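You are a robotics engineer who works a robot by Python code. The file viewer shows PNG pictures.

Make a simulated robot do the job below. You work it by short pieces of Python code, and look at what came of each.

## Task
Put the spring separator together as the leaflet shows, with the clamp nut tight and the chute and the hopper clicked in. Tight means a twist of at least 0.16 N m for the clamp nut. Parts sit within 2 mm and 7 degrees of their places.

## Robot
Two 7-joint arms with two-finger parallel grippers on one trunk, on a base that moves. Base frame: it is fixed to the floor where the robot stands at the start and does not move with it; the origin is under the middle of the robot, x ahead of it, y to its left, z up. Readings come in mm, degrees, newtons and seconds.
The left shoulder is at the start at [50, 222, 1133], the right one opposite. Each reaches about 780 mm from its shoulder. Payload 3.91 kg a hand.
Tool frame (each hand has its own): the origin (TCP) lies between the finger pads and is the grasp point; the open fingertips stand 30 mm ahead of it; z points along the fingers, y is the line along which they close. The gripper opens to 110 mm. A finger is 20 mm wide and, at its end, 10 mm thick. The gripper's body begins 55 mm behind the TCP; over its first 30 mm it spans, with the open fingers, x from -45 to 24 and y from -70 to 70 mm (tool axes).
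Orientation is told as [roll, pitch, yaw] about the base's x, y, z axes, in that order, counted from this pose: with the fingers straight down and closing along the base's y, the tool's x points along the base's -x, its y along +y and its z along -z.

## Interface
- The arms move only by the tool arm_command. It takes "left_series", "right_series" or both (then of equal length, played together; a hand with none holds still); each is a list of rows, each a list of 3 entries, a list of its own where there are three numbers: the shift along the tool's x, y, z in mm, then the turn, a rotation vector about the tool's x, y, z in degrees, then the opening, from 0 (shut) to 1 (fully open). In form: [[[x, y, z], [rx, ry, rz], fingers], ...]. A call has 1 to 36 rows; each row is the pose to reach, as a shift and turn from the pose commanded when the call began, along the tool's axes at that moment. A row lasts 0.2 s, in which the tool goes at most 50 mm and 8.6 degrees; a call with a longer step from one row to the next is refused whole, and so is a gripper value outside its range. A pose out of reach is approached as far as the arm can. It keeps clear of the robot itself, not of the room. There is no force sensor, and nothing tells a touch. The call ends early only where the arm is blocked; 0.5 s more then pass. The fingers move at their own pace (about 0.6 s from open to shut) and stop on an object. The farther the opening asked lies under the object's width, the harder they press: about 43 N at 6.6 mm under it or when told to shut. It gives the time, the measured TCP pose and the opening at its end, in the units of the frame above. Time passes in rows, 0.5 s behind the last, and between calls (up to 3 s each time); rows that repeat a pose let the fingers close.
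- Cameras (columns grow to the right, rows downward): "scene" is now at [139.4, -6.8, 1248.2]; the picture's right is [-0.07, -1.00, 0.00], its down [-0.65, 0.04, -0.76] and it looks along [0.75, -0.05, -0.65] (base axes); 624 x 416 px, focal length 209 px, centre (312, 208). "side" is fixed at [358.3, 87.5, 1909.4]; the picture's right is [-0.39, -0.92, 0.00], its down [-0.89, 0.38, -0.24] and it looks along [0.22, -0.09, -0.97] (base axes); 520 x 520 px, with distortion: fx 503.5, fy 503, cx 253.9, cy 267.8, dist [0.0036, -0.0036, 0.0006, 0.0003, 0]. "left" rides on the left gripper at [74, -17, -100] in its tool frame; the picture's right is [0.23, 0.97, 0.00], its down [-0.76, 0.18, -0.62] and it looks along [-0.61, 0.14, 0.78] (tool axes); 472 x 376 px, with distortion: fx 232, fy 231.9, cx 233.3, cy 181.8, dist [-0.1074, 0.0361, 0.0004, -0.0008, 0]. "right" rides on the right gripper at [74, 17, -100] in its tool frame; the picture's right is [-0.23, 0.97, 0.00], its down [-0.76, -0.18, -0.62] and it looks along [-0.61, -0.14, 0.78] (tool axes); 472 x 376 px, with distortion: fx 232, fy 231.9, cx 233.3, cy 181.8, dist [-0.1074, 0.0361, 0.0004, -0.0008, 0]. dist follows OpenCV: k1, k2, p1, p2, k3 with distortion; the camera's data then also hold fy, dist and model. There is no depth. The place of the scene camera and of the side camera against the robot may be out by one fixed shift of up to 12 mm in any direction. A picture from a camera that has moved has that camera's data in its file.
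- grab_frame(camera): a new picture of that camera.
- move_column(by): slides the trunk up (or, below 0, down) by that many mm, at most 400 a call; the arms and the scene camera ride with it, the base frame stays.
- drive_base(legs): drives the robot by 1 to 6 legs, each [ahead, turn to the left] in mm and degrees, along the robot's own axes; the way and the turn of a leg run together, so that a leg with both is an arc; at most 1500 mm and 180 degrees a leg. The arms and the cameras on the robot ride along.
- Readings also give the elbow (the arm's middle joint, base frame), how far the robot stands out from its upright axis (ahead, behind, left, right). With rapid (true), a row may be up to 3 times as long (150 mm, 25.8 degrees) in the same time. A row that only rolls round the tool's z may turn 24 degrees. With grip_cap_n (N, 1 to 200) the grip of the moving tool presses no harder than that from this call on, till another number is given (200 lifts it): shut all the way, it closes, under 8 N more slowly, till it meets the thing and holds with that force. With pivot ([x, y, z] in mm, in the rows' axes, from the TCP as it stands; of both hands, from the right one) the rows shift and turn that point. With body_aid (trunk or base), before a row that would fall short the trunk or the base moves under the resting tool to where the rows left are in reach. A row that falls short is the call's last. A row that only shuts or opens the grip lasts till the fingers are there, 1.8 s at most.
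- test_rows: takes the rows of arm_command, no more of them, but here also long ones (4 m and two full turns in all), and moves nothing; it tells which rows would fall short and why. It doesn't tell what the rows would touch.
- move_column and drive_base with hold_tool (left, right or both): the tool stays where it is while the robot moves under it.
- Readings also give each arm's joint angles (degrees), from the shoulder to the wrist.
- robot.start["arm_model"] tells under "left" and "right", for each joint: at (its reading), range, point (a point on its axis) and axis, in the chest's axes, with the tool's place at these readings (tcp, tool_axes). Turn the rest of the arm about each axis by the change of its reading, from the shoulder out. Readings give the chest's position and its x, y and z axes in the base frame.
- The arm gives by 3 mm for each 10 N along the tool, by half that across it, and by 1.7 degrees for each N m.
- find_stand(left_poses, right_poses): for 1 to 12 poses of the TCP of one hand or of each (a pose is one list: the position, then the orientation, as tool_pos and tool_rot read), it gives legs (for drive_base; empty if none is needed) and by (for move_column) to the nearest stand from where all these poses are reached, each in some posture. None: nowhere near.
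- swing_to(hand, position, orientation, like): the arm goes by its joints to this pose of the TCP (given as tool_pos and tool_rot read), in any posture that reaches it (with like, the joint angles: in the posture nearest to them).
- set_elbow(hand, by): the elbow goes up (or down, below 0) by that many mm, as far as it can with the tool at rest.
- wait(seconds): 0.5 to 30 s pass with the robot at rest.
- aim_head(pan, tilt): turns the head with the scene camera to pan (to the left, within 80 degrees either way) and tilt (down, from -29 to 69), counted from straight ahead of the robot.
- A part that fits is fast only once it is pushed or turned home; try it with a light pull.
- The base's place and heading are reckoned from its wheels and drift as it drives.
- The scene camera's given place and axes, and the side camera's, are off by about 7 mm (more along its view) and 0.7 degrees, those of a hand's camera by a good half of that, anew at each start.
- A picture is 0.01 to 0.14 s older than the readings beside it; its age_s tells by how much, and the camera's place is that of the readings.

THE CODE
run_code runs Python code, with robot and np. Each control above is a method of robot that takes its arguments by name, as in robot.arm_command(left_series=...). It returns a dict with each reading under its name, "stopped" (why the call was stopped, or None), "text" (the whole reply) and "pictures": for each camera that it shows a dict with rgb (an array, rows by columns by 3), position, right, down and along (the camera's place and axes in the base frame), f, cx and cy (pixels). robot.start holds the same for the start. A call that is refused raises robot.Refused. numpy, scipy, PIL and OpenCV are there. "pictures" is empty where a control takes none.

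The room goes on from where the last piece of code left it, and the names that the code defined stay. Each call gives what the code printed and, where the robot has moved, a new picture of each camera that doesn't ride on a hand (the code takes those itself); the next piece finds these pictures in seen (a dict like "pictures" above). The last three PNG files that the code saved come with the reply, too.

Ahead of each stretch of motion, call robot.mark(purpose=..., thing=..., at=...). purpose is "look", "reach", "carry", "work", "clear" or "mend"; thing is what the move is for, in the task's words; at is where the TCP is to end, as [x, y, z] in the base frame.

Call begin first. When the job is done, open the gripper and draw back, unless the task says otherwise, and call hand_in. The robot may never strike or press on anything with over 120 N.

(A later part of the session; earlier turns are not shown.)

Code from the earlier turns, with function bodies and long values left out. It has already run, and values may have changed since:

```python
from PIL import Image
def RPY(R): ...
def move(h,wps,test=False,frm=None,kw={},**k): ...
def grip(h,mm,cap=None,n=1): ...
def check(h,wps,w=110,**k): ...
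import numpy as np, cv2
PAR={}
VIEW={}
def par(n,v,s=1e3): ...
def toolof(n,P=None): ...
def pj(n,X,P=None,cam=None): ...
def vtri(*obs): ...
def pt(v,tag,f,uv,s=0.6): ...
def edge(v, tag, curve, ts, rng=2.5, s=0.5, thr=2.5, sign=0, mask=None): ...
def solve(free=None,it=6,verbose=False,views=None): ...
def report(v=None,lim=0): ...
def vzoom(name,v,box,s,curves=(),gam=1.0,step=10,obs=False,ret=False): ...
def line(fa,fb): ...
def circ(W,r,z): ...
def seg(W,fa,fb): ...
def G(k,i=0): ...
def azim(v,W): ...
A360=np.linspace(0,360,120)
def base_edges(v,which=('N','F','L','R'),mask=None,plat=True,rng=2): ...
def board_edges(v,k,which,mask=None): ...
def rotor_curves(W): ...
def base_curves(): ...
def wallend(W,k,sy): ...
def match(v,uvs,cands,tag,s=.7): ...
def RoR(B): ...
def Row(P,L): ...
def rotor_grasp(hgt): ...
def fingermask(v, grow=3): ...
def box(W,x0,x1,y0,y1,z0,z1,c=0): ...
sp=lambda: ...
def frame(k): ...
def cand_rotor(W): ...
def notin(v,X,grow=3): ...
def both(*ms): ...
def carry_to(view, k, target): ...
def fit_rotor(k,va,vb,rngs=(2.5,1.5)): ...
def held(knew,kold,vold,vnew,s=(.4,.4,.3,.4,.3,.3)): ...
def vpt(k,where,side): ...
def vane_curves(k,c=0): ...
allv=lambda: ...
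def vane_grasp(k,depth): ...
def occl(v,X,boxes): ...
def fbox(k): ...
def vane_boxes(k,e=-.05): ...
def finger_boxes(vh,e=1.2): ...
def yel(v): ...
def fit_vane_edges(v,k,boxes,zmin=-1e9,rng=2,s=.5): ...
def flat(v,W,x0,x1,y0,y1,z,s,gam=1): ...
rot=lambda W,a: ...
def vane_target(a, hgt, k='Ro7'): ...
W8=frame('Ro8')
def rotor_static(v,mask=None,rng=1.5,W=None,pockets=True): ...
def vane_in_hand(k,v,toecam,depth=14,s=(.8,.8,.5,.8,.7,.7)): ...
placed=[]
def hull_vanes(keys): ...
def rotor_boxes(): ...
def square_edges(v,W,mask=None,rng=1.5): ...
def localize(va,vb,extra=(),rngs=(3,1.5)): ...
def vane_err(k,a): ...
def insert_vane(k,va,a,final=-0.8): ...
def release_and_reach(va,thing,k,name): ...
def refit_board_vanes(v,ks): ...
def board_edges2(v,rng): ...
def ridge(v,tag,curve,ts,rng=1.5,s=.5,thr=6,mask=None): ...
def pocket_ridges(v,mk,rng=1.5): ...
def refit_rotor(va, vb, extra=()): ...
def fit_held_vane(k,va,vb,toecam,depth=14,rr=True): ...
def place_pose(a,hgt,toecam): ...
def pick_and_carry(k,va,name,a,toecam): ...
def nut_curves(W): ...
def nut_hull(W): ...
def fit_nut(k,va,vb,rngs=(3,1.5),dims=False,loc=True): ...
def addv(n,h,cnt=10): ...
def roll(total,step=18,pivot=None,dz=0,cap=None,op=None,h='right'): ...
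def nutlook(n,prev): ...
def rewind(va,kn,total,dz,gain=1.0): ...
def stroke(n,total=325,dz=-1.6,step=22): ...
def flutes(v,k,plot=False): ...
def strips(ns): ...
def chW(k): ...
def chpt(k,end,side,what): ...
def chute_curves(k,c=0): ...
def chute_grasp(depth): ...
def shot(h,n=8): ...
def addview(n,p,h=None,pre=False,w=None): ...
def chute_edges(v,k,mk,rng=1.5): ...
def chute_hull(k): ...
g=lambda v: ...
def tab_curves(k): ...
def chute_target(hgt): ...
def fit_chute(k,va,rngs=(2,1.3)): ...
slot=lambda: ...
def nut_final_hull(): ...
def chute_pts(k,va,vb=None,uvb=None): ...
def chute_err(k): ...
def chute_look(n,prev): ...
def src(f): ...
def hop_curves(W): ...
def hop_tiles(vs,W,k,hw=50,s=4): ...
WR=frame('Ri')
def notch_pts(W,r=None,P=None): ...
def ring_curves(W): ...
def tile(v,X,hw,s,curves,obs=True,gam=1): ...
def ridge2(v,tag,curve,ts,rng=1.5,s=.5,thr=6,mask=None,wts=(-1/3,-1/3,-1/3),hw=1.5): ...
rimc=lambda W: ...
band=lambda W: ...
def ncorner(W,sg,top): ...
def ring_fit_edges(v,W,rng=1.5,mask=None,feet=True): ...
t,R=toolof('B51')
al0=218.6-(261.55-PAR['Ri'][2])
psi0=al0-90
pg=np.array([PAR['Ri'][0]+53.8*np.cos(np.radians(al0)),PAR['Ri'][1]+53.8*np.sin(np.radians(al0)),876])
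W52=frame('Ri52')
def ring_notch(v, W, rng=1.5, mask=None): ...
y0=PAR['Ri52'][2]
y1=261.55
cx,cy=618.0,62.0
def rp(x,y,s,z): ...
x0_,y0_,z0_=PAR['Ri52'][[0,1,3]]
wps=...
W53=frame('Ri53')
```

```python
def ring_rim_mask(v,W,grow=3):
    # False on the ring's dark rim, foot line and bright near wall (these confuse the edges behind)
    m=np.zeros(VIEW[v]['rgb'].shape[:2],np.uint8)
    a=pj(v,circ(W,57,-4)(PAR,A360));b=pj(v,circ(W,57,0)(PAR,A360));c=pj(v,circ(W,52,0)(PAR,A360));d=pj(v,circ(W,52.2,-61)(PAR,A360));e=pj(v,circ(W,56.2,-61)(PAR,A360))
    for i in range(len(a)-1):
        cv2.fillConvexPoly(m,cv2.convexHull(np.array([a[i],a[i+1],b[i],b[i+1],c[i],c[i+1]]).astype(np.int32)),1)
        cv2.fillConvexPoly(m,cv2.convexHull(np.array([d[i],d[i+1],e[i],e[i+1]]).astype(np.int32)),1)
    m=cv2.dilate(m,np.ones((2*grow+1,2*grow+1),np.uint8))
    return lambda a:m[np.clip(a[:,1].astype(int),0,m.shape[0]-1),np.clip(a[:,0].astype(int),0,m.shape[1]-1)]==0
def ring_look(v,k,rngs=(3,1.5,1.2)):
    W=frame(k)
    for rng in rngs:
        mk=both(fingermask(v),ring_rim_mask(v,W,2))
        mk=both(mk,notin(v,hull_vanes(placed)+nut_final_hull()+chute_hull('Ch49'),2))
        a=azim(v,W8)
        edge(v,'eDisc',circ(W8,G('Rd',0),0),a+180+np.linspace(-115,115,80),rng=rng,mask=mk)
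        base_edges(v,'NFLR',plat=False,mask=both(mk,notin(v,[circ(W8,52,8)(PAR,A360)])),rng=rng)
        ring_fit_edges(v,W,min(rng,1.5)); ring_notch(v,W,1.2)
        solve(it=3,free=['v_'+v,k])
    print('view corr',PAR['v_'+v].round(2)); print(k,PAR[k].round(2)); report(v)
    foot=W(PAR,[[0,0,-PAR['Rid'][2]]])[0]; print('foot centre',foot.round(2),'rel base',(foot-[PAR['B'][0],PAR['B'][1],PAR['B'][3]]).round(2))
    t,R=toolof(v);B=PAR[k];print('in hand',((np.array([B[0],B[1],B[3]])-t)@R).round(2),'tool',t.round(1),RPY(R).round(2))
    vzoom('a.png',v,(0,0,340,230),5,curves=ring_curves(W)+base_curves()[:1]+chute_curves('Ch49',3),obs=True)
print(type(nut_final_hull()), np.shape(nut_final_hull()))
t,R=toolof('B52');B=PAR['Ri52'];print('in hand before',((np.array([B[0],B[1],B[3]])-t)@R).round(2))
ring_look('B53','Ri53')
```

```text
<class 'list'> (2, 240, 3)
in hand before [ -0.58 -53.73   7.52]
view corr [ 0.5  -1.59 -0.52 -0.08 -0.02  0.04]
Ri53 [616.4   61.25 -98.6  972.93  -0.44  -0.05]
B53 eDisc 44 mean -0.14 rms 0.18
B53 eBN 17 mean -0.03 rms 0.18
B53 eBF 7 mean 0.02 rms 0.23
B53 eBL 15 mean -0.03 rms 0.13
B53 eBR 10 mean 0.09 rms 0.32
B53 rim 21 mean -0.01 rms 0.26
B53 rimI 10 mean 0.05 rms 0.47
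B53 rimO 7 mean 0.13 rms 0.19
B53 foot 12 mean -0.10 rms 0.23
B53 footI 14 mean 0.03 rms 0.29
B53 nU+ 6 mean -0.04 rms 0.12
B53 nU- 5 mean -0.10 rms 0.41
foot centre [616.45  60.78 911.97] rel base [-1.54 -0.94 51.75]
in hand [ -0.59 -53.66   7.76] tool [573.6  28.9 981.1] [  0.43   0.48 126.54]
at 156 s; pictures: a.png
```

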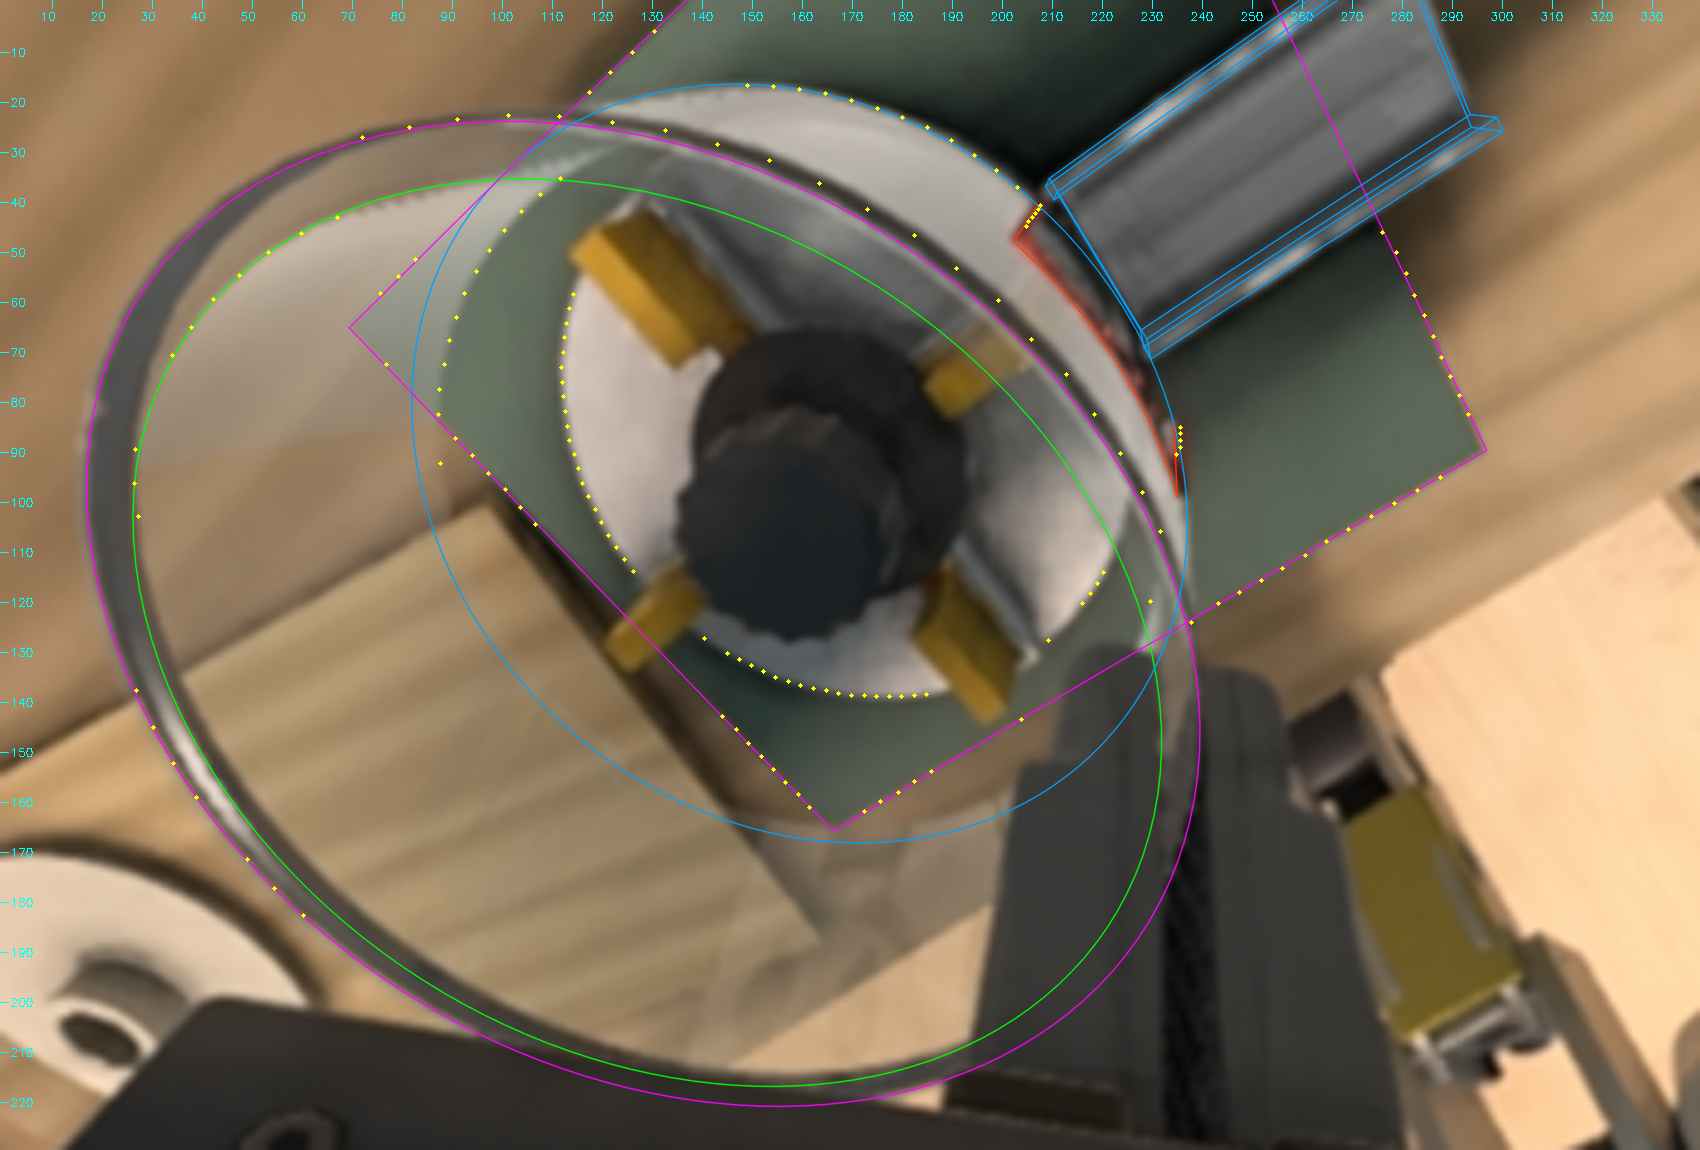

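```python
cx,cy=618.0,61.9
T1=carry_to('B53','Ri53',[cx,cy,-98.4,964]);T2=carry_to('B53','Ri53',[cx,cy,-98.4,947])
r=move('left',[(*T1,0,9),(*T2,0,9)],frm=toolof('B53'))
addview('B54',shot('left',12)); held('Ri54','Ri53','B53','B54'); ring_look('B54','Ri54')
```

```text
left rows 5 stopped None t 157.5 [575.3, 31.0, 955.8] [0.2, 0.0, 127.1] w 3.3 err [-0.1  1.6  0.9] q [90.8, 22.9, -88.2, 110.6, -88.4, 91.6, 34.8]
view corr [ 0.61 -1.47  0.07 -0.06 -0.04  0.06]
Ri54 [618.63  62.75 -97.99 947.38   0.01   0.03]
B54 eDisc 30 mean -0.04 rms 0.18
B54 eBN 12 mean -0.03 rms 0.17
B54 eBF 9 mean -0.02 rms 0.25
B54 eBL 8 mean -0.03 rms 0.15
B54 eBR 9 mean 0.11 rms 0.13
B54 rim 21 mean -0.03 rms 0.28
B54 rimI 10 mean 0.03 rms 0.38
B54 rimO 8 mean 0.20 rms 0.27
B54 foot 12 mean -0.08 rms 0.18
B54 footI 15 mean 0.02 rms 0.30
B54 nU+ 6 mean -0.01 rms 0.10
B54 nU- 5 mean 0.02 rms 0.24
foot centre [618.61  62.76 886.41] rel base [ 0.62  1.04 26.2 ]
in hand [ -0.63 -53.63   7.63] tool [576.3  29.9 955.2] [  0.2    0.07 127.11]
at 157 s; pictures: scene, side, a.png
```

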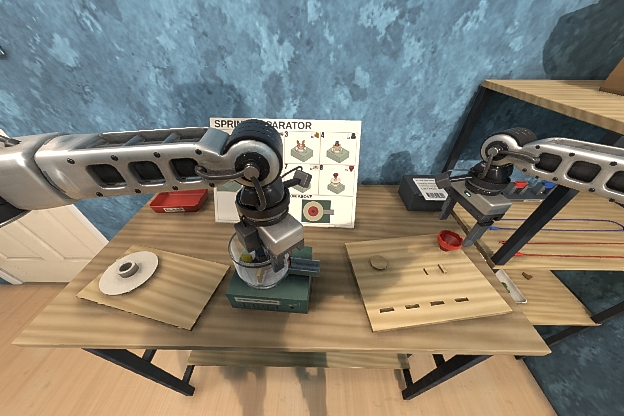

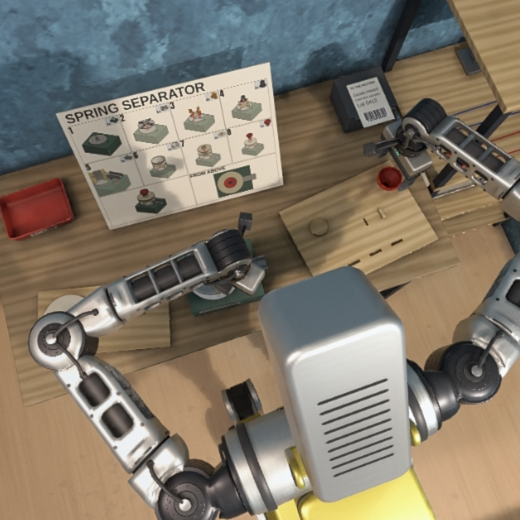

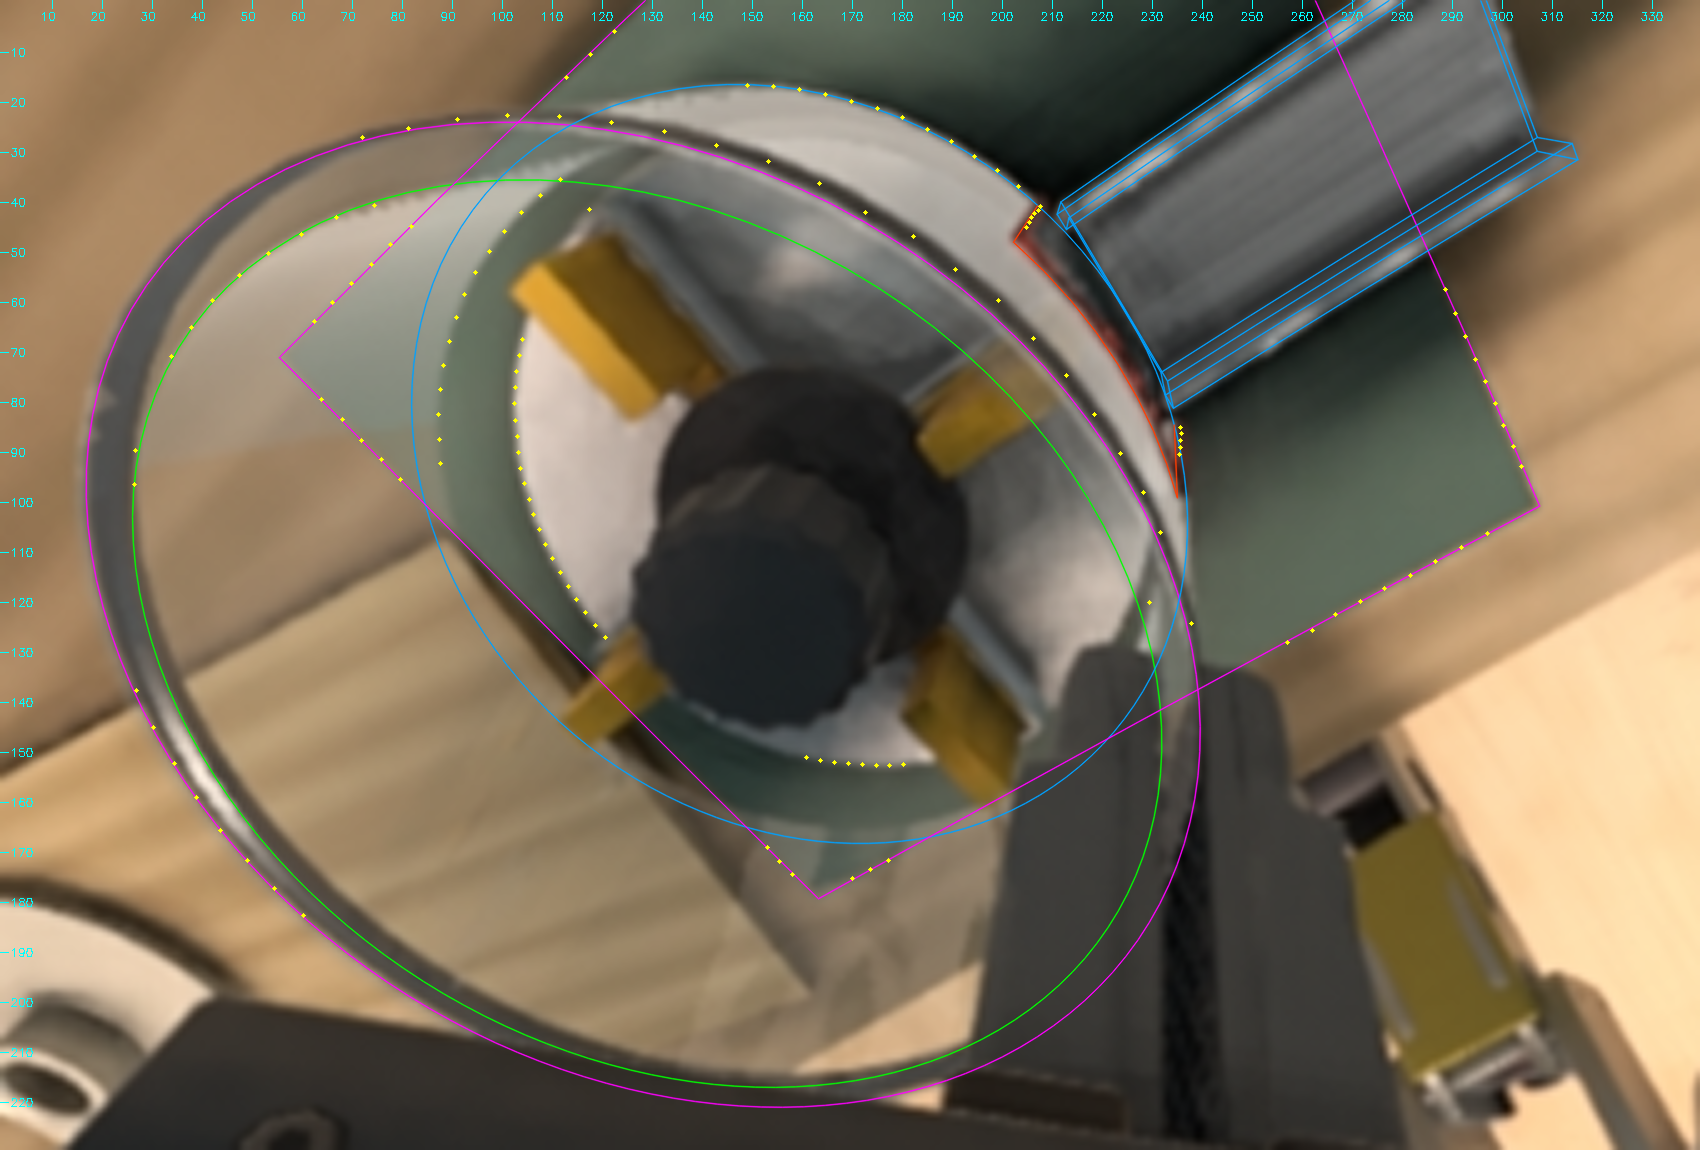

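```python
T1=carry_to('B54','Ri54',[cx,cy,-98.4,944.5]);T2=carry_to('B54','Ri54',[cx,cy,-98.4,928.5])
r=move('left',[(*T1,0,3),(*T2,0,5)],frm=toolof('B54'),rnd=2)
addview('B55',shot('left',12)); held('Ri55','Ri54','B54','B55'); ring_look('B55','Ri55')
```

```text
left rows 6 stopped None t 158.9 [575.0, 30.6, 937.0] [0.3, 0.1, 126.5] w 3.3 err [-0.4  1.2  0.7] q [88.9, 22.9, -89.8, 110.9, -90.8, 90.0, 34.4]
view corr [ 0.45 -1.25 -0.86 -0.03 -0.02  0.05]
Ri55 [617.78  62.15 -98.24 928.69  -0.2    0.24]
B55 eBN 13 mean -0.08 rms 0.15
B55 eBF 9 mean 0.01 rms 0.27
B55 eBL 12 mean 0.03 rms 0.31
B55 eBR 9 mean 0.06 rms 0.10
B55 rim 21 mean -0.06 rms 0.26
B55 rimI 12 mean 0.09 rms 0.52
B55 rimO 5 mean 0.02 rms 0.16
B55 foot 12 mean 0.01 rms 0.13
B55 footI 10 mean 0.27 rms 0.56
B55 nU+ 6 mean -0.06 rms 0.12
foot centre [617.52  61.94 867.73] rel base [-0.46  0.22  7.51]
in hand [ -0.68 -53.67   7.65] tool [575.1  29.7 936.6] [  0.3    0.05 126.56]
at 159 s; pictures: scene, side, a.png
```

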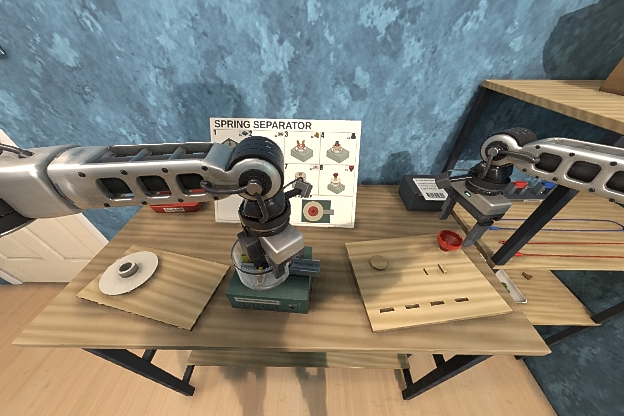

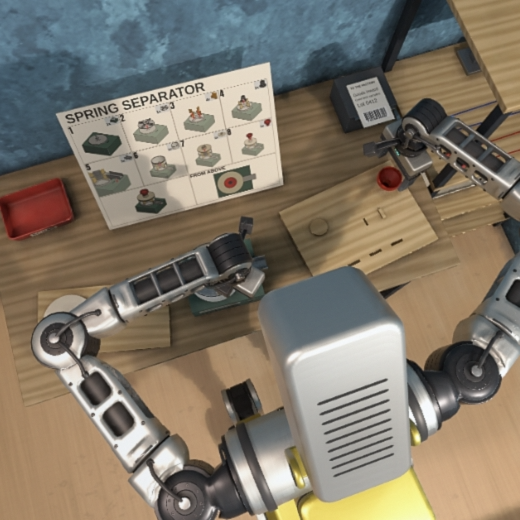

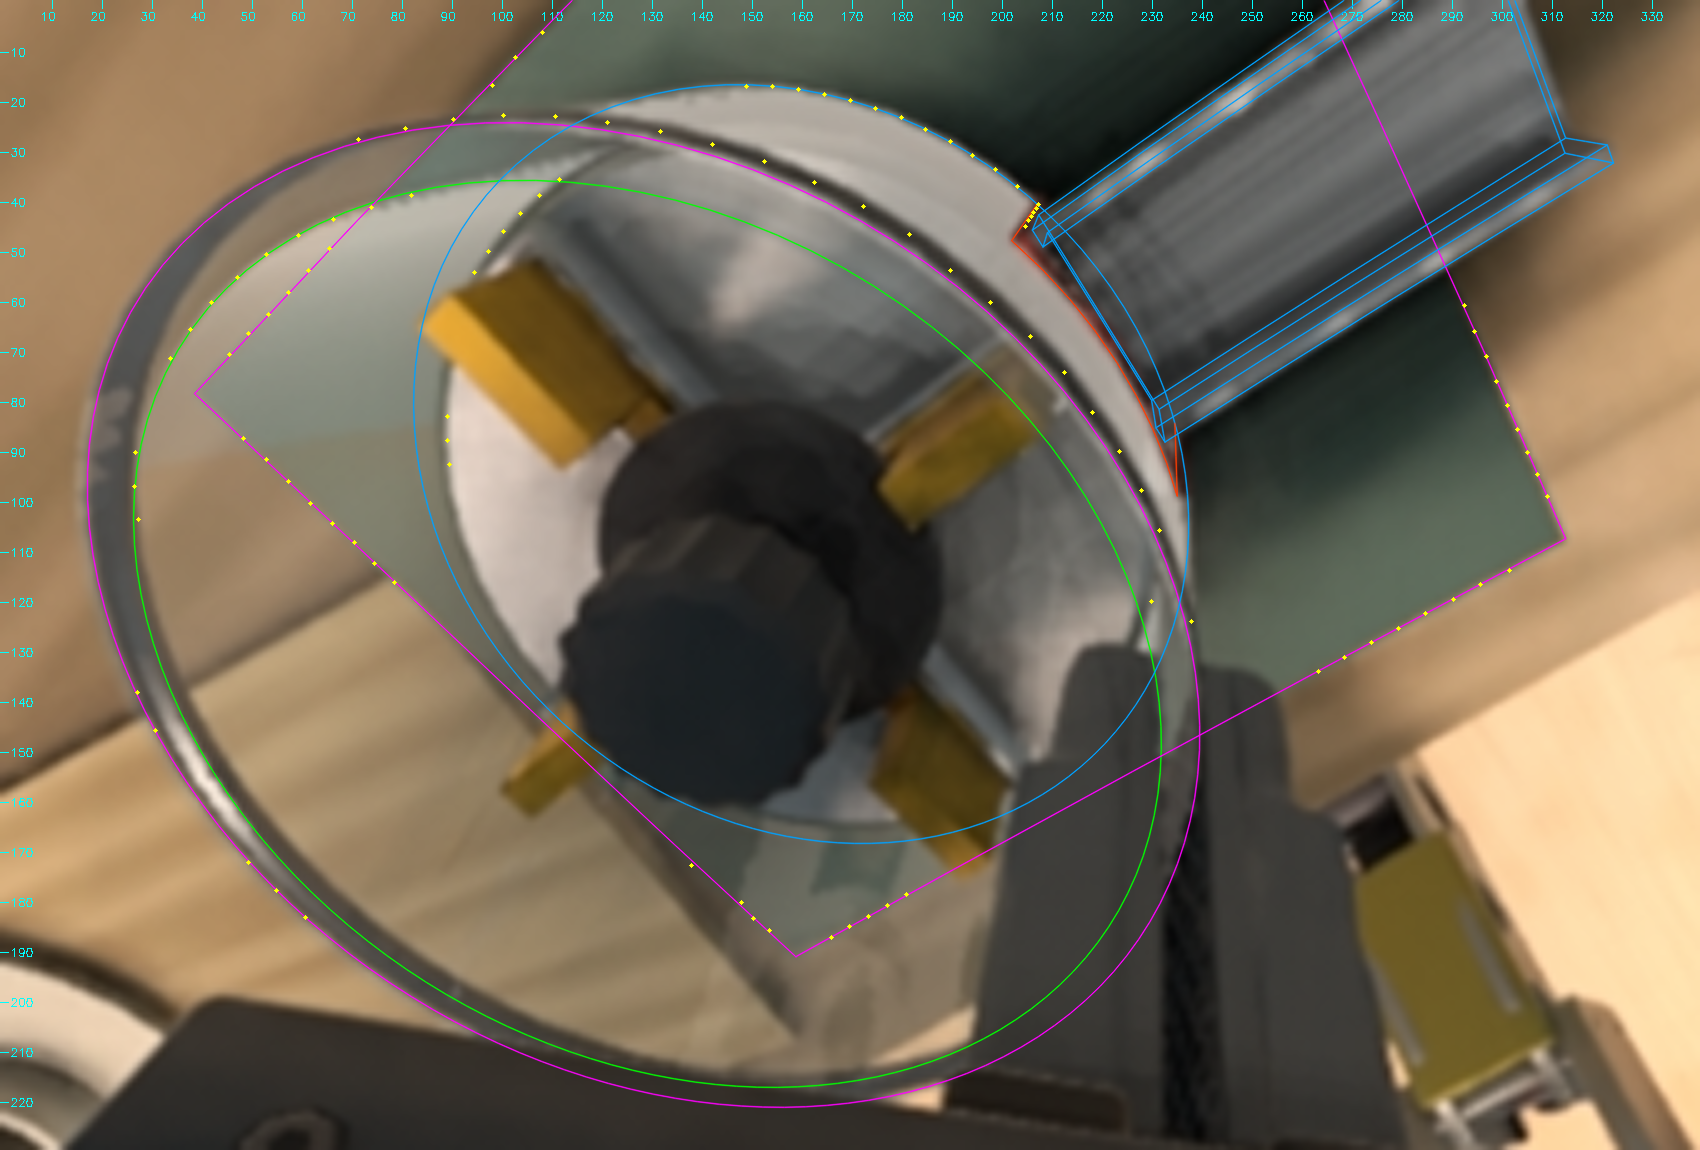

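```python
T2=carry_to('B55','Ri55',[cx,cy-.1,-98.4,919.4])
r=move('left',[(*T2,0,3)],frm=toolof('B55'))
addview('B56',shot('left',12)); held('Ri56','Ri55','B55','B56'); ring_look('B56','Ri56')
```

```text
left rows 5 stopped None t 160.0 [574.7, 30.8, 928.5] [-0.4, 0.0, 126.4] w 3.3 err [-0.5  1.4  1.5] q [88.2, 22.6, -90.7, 111.0, -92.3, 89.5, 34.9]
view corr [ 0.59 -0.86 -0.22 -0.01 -0.03  0.14]
Ri56 [617.66  61.85 -98.35 921.12   0.3   -0.44]
B56 eBN 12 mean -0.05 rms 0.31
B56 eBF 9 mean -0.10 rms 0.48
B56 eBL 13 mean -0.01 rms 0.15
B56 eBR 9 mean 0.06 rms 0.11
B56 rim 21 mean -0.05 rms 0.25
B56 rimI 11 mean 0.04 rms 0.34
B56 rimO 7 mean 0.25 rms 0.32
B56 foot 12 mean -0.01 rms 0.17
B56 footI 8 mean 0.02 rms 0.29
B56 nU+ 6 mean 0.04 rms 0.28
foot centre [618.13  62.17 860.15] rel base [ 0.14  0.44 -0.06]
in hand [ -0.71 -53.64   7.56] tool [575.   29.3 928.3] [ -0.39   0.05 126.57]
at 160 s; pictures: scene, side, a.png
```

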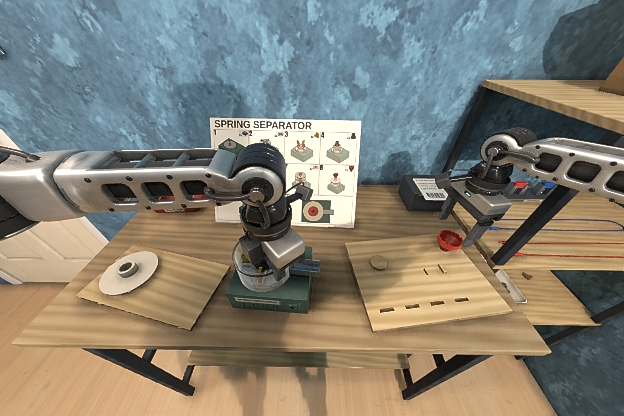

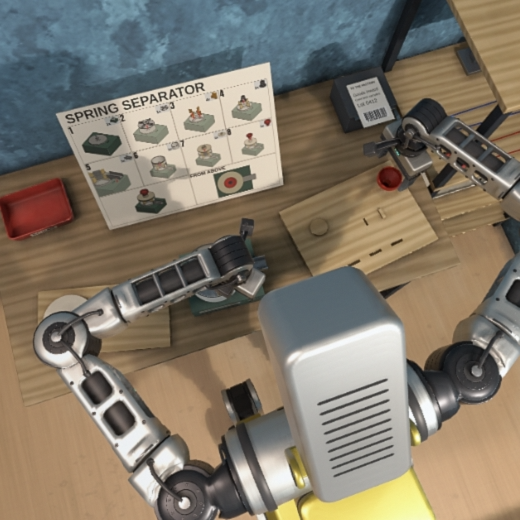

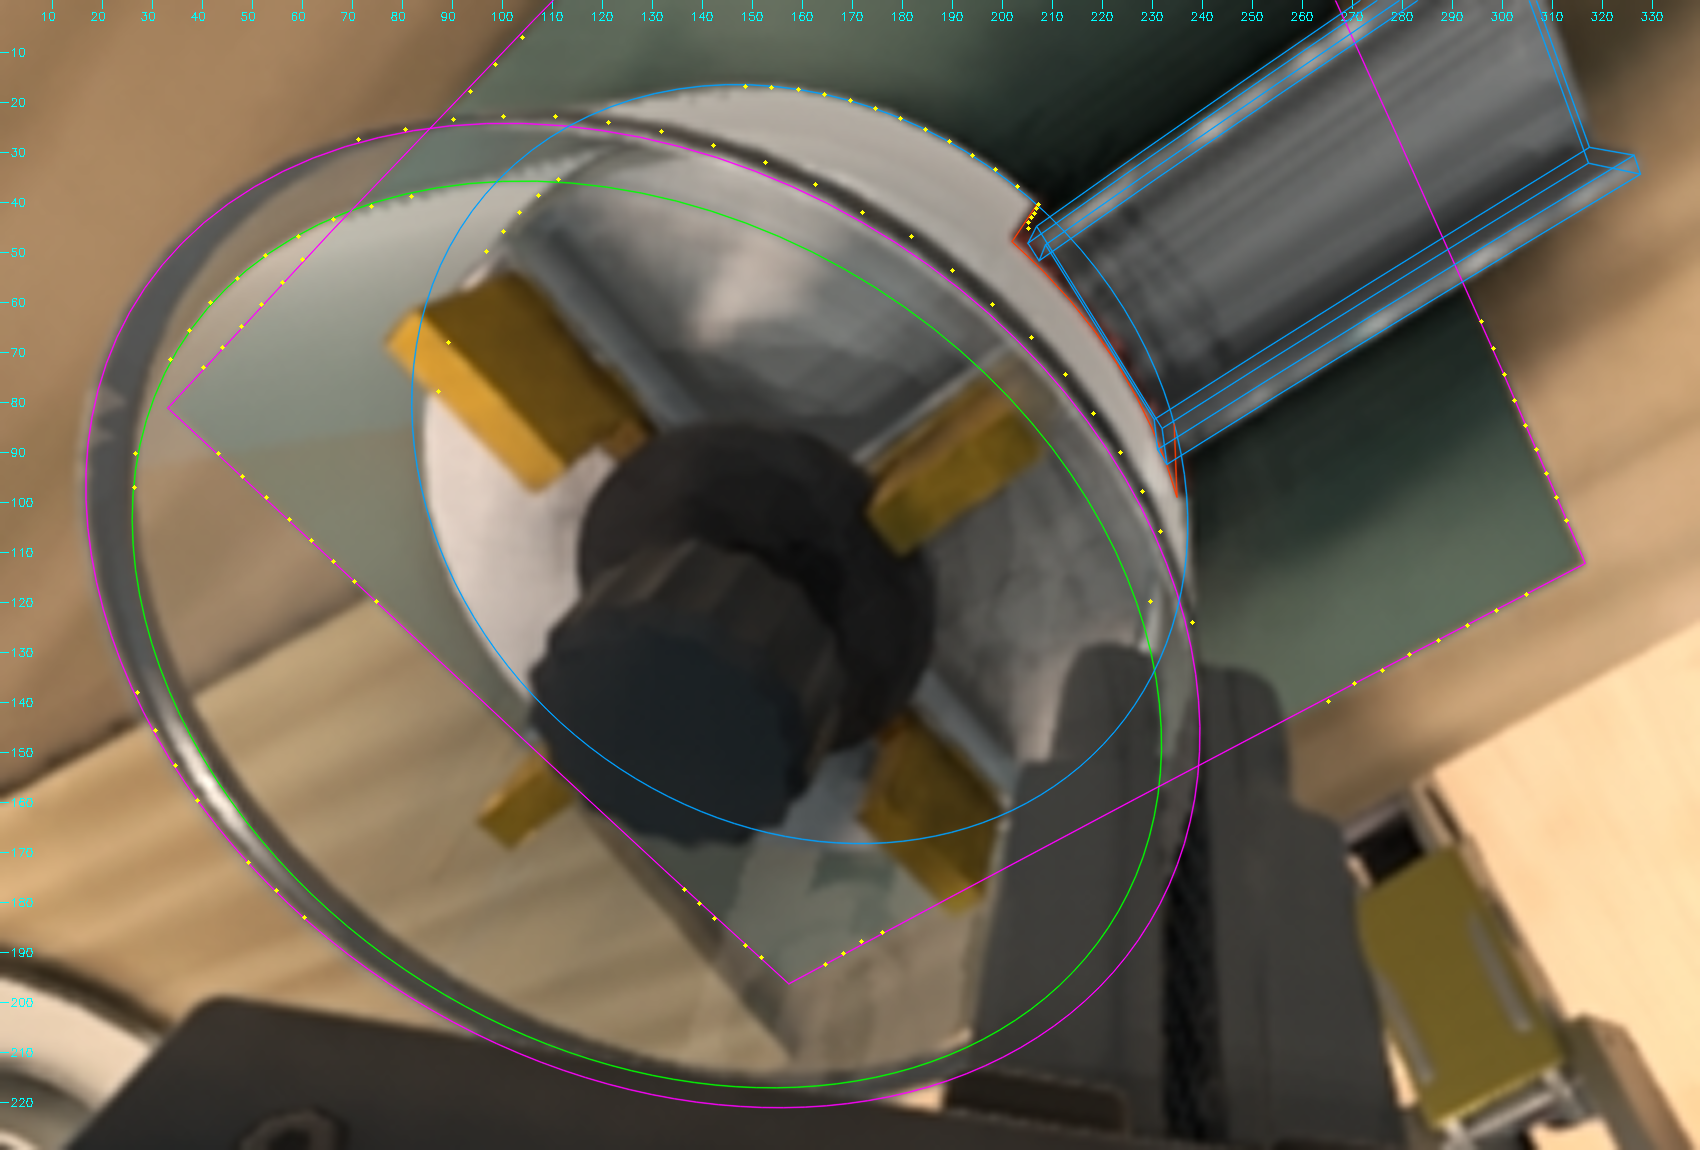

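```python
addview('C56',shot('scene',8))
par('Li',[660,396,0,818,0,0],[20,20,.001,20,.4,.4]); par('Ld',[57,17,17,11,4],[5,5,8,5,3]) # disc r, hub r, hub h, hole r, disc thickness
WL=frame('Li')
def lid_curves(W):
    return [circ(W,G('Ld',0),0)(PAR,A360),(circ(W,G('Ld',1),G('Ld',2))(PAR,A360),1),(circ(W,G('Ld',1),0)(PAR,A360),3),(circ(W,G('Ld',3),G('Ld',2))(PAR,A360),2)]
print(vtri(('L2',(414.5,101)),('C1',(125,266)),('C0',(167.3,207.5)),('S0',(66,319.3))))
Xc=WL(PAR,[[0,0,5]])
T=[tile('L2',Xc,50,6,lid_curves(WL)),tile('B51',Xc,75,4,lid_curves(WL)),tile('B52',Xc,100,3,lid_curves(WL)),tile('S0',Xc,37,8,lid_curves(WL)),tile('C56',Xc,37,8,lid_curves(WL)),tile('B53',Xc,50,6,lid_curves(WL))]
T=[cv2.resize(x,(600,600)) for x in T]
Image.fromarray(np.vstack([np.hstack(T[:3]),np.hstack(T[3:])])).save('a.png')
```

```text
(array([658.91, 389.96, 835.26]), [0.5, 0.1, 0.7, 0.6])
at 160 s; pictures: a.png
```

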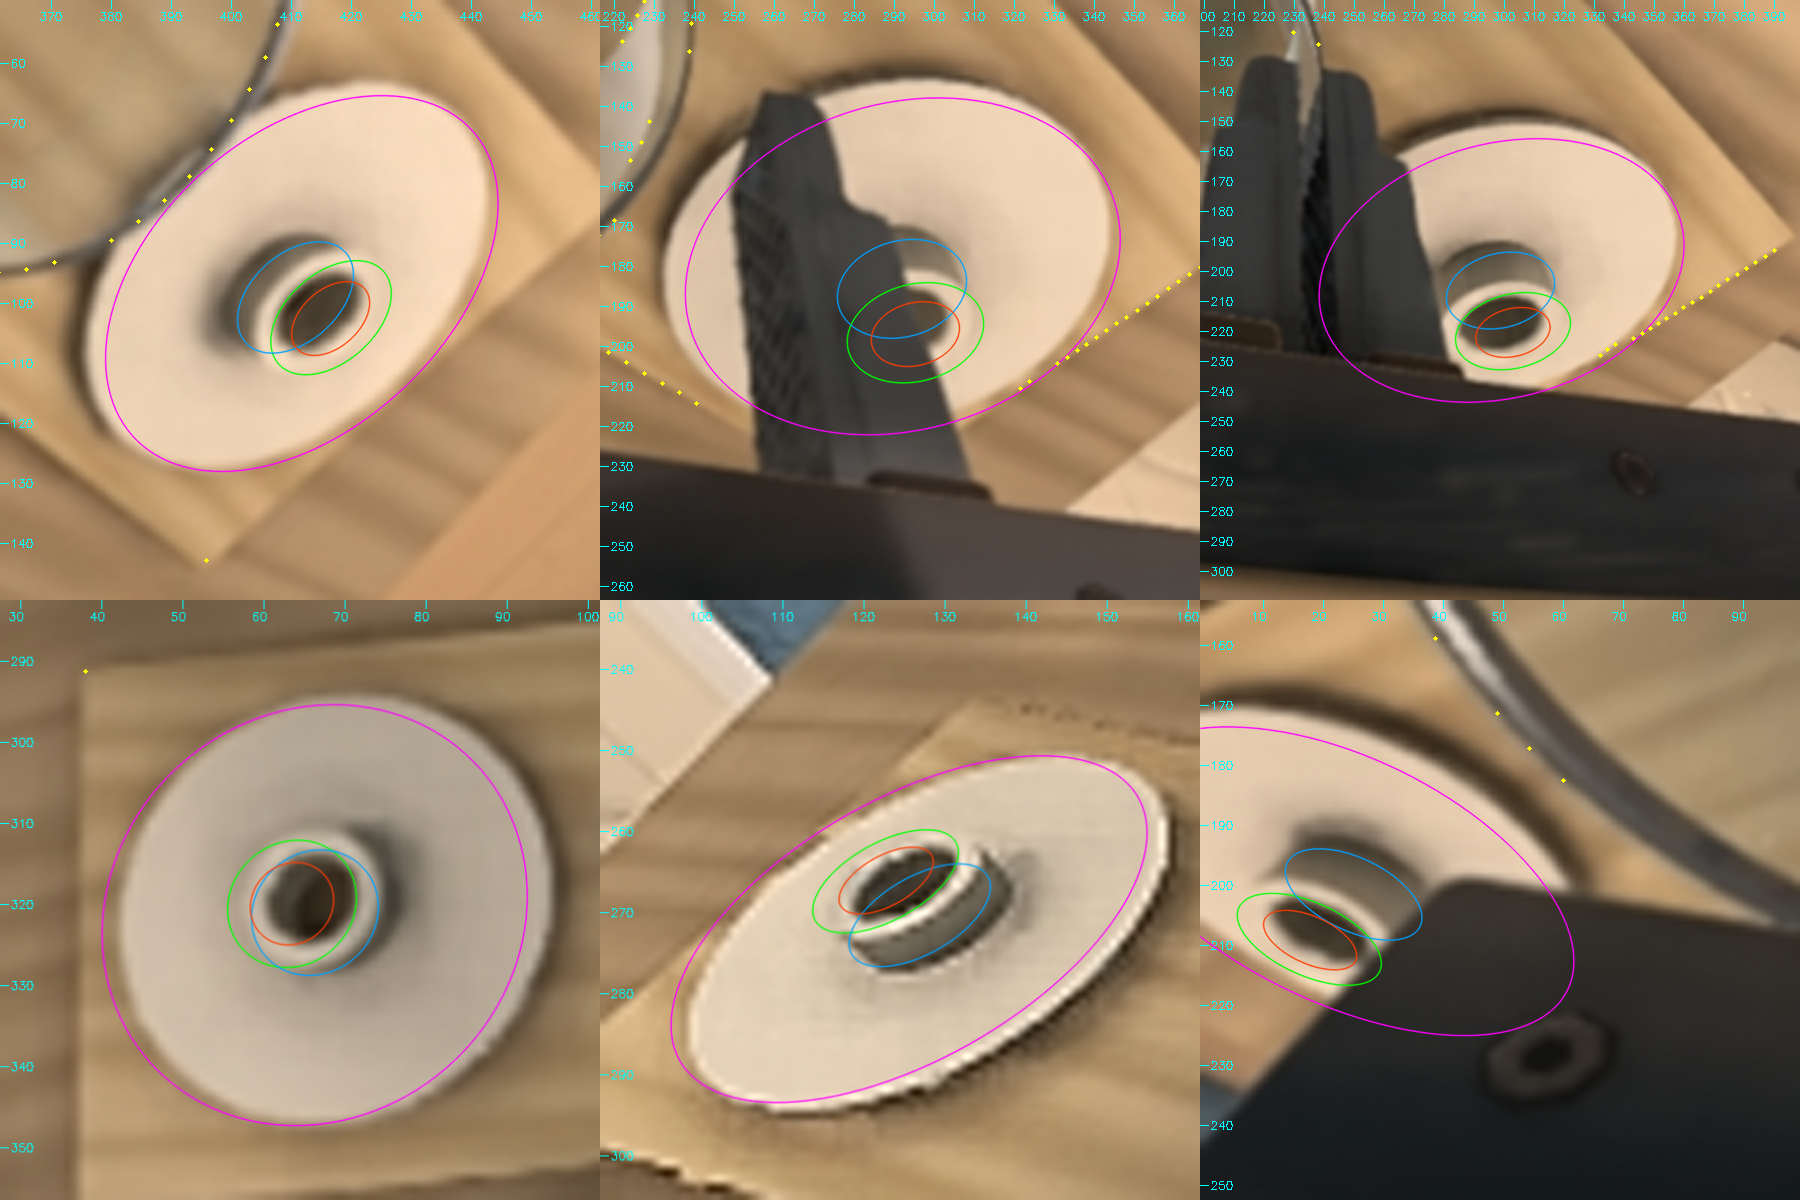

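```python
PAR['Li'][:4]=[658.9,390,0,818]; PAR['Ld'][:]=[58,17.5,17,11.5,4]
def lid_edges(v,W,rng=1.5,mask=None,s=.4):
    mk=mask
    if v[0] in 'ABL' and v not in('L2','L0'): mk=fingermask(v) if mask is None else both(fingermask(v),mask)
    a=azim(v,W)
    edge(v,'lDisc',circ(W,G('Ld',0),0),np.linspace(0,360,72,endpoint=False),rng=rng,mask=mk,s=s)
    edge(v,'lHubT',circ(W,G('Ld',1),G('Ld',2)),a+np.linspace(-65,65,16),rng=rng,mask=mk,s=s)
    edge(v,'lHubB',circ(W,G('Ld',1),0),a+np.linspace(-55,55,14),rng=rng,mask=mk,s=s*1.3)
    edge(v,'lHole',circ(W,G('Ld',3),G('Ld',2)),np.linspace(0,360,30,endpoint=False),rng=rng,mask=mk,s=s)
for rng in(2.5,1.5,1.2):
    lid_edges('L2',WL,rng,notin('L2',[circ(WR,57,0)(PAR,A360)],2))
    for v in('B51','B52'): lid_edges(v,WL,rng)
    lid_edges('B53',WL,rng,ring_rim_mask('B53',W53))
    for v in('S0','C56'): lid_edges(v,WL,min(rng,1.5),s=.8)
    solve(free=['Li','Ld'],it=4);print(PAR['Li'].round(2),PAR['Ld'].round(2))
Xc=WL(PAR,[[0,0,5]])
T=[tile('L2',Xc,50,6,lid_curves(WL)),tile('B51',Xc,75,4,lid_curves(WL)),tile('B52',Xc,100,3,lid_curves(WL)),tile('S0',Xc,37,8,lid_curves(WL)),tile('C56',Xc,37,8,lid_curves(WL)),tile('B53',Xc,50,6,lid_curves(WL))]
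T=[cv2.resize(x,(600,600)) for x in T]
Image.fromarray(np.vstack([np.hstack(T[:3]),np.hstack(T[3:])])).save('a.png')
```

```text
[659.58 391.62   0.   815.95  -0.01  -0.08] [58.34 17.77 17.55 11.95  4.  ]
[659.6  391.64   0.   815.91  -0.02  -0.06] [58.35 17.79 17.56 12.    4.  ]
[659.59 391.64  -0.   815.92  -0.02  -0.06] [58.34 17.79 17.56 12.    4.  ]
at 160 s; pictures: a.png
```

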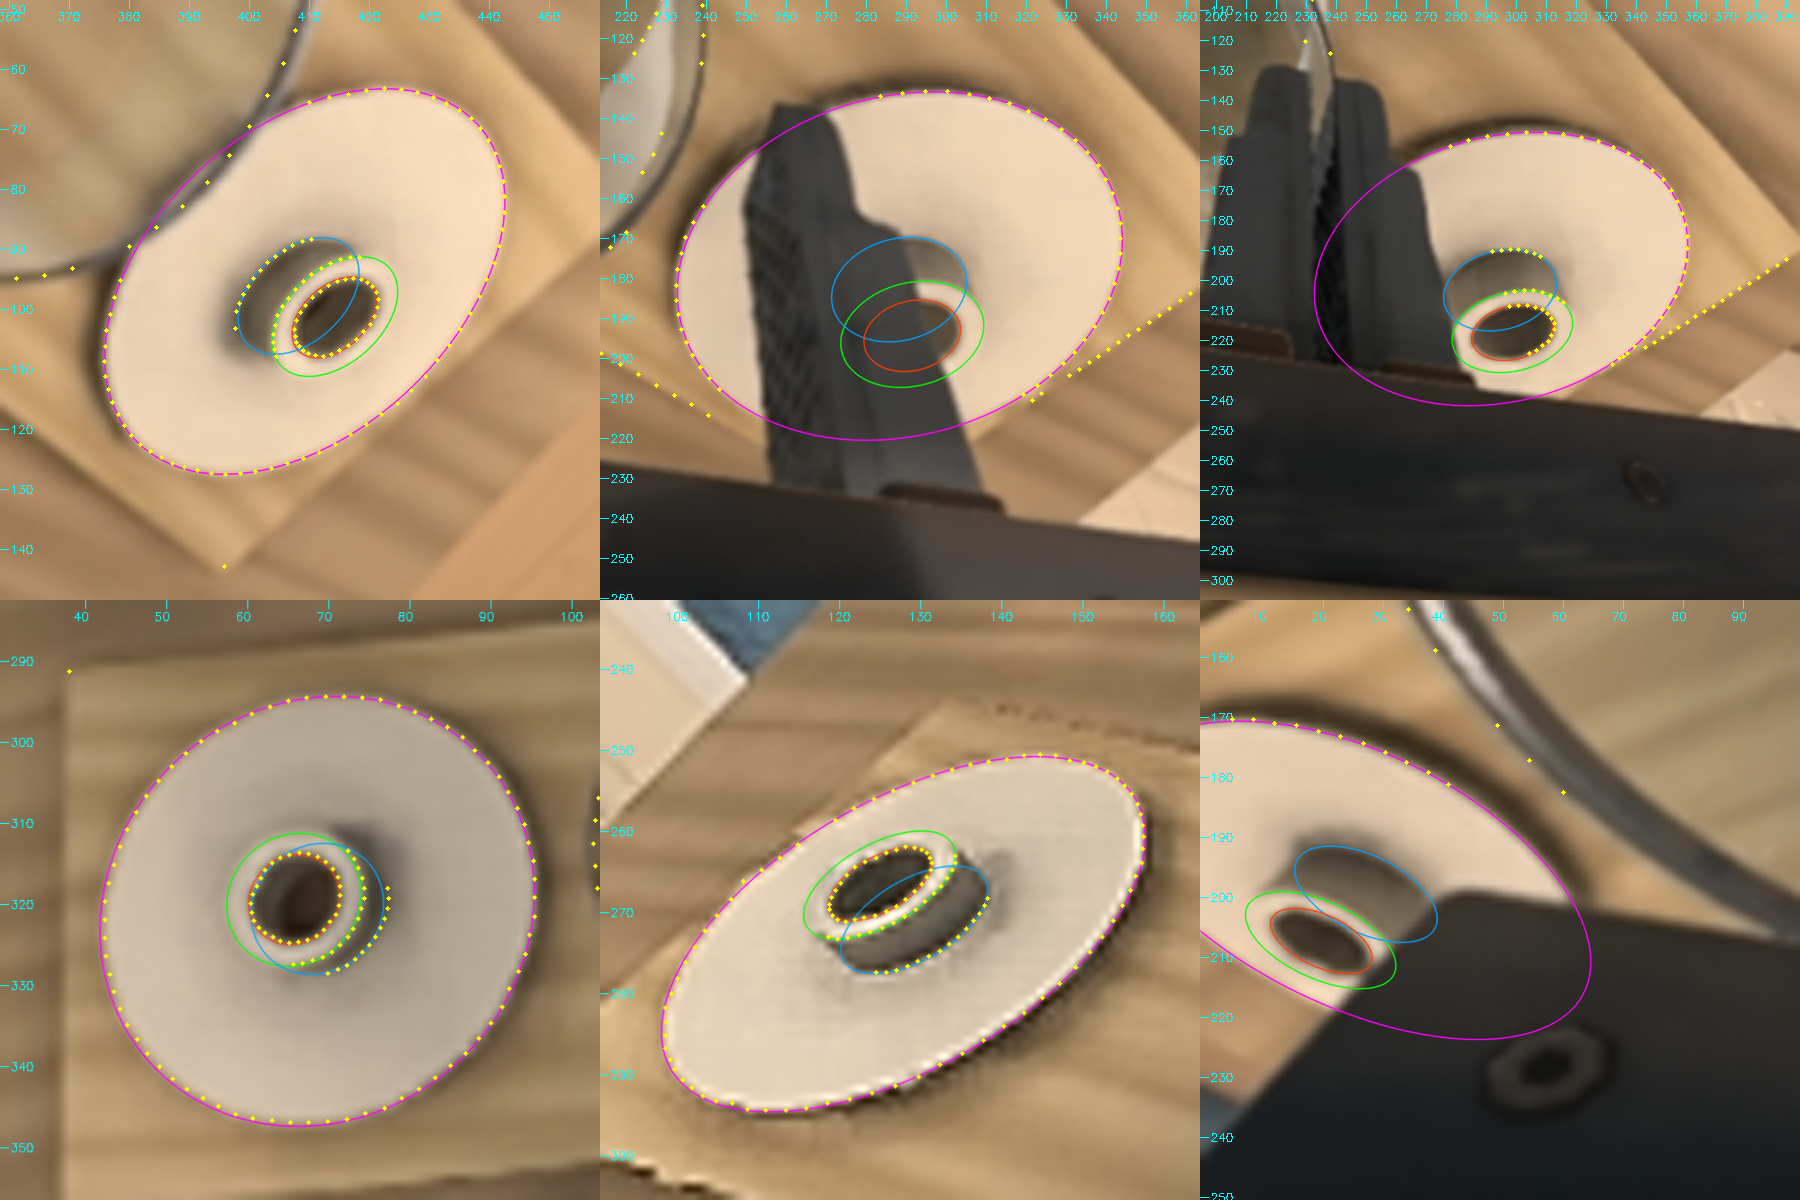

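```python
t,R=toolof('B56')
robot.mark(purpose='clear',thing='ring',at=[575,29,968])
grip('left',16)
pl=np.array([659.6,391.6,872])
wps=[((575,29,972),(0,0,126.5),None,18),((640,320,960),None,50),(pl+[0,0,25],None,56),(pl,None,56,15)]
robot.mark(purpose='reach',thing='lid',at=[659.6,391.6,848.5])
r=move('left',wps,rnd=12)
addview('B57',shot('left',12)); addview('C57',shot('scene',12)); addview('S57',shot('side',12))
vzoom('a.png','B57',(100,0,380,230),5,curves=lid_curves(WL))
par('Rif',[617.9,62,-98.35,921.1,0,0],[2,2,3,2,1,1]); WRf=frame('Rif')
Xc=WRf(PAR,[[0,0,-25]])
Image.fromarray(np.hstack([tile('C57',Xc,50,8,[]),tile('S57',Xc,50,8,ring_curves(WRf))])).save('b.png')
```

```text
left grip None [575.9, 30.8, 926.9] [-0.4, 0.1, 126.5] w 16.3
left rows 16 stopped None t 164.1 [658.6, 391.2, 873.1] [0.3, 0.1, 126.2] w 55.7 err [-1.  -0.4  1.1] q [78.4, 68.0, -88.1, 91.8, -94.5, 81.4, -29.6]
at 164 s; pictures: scene, side, a.png, b.png
```

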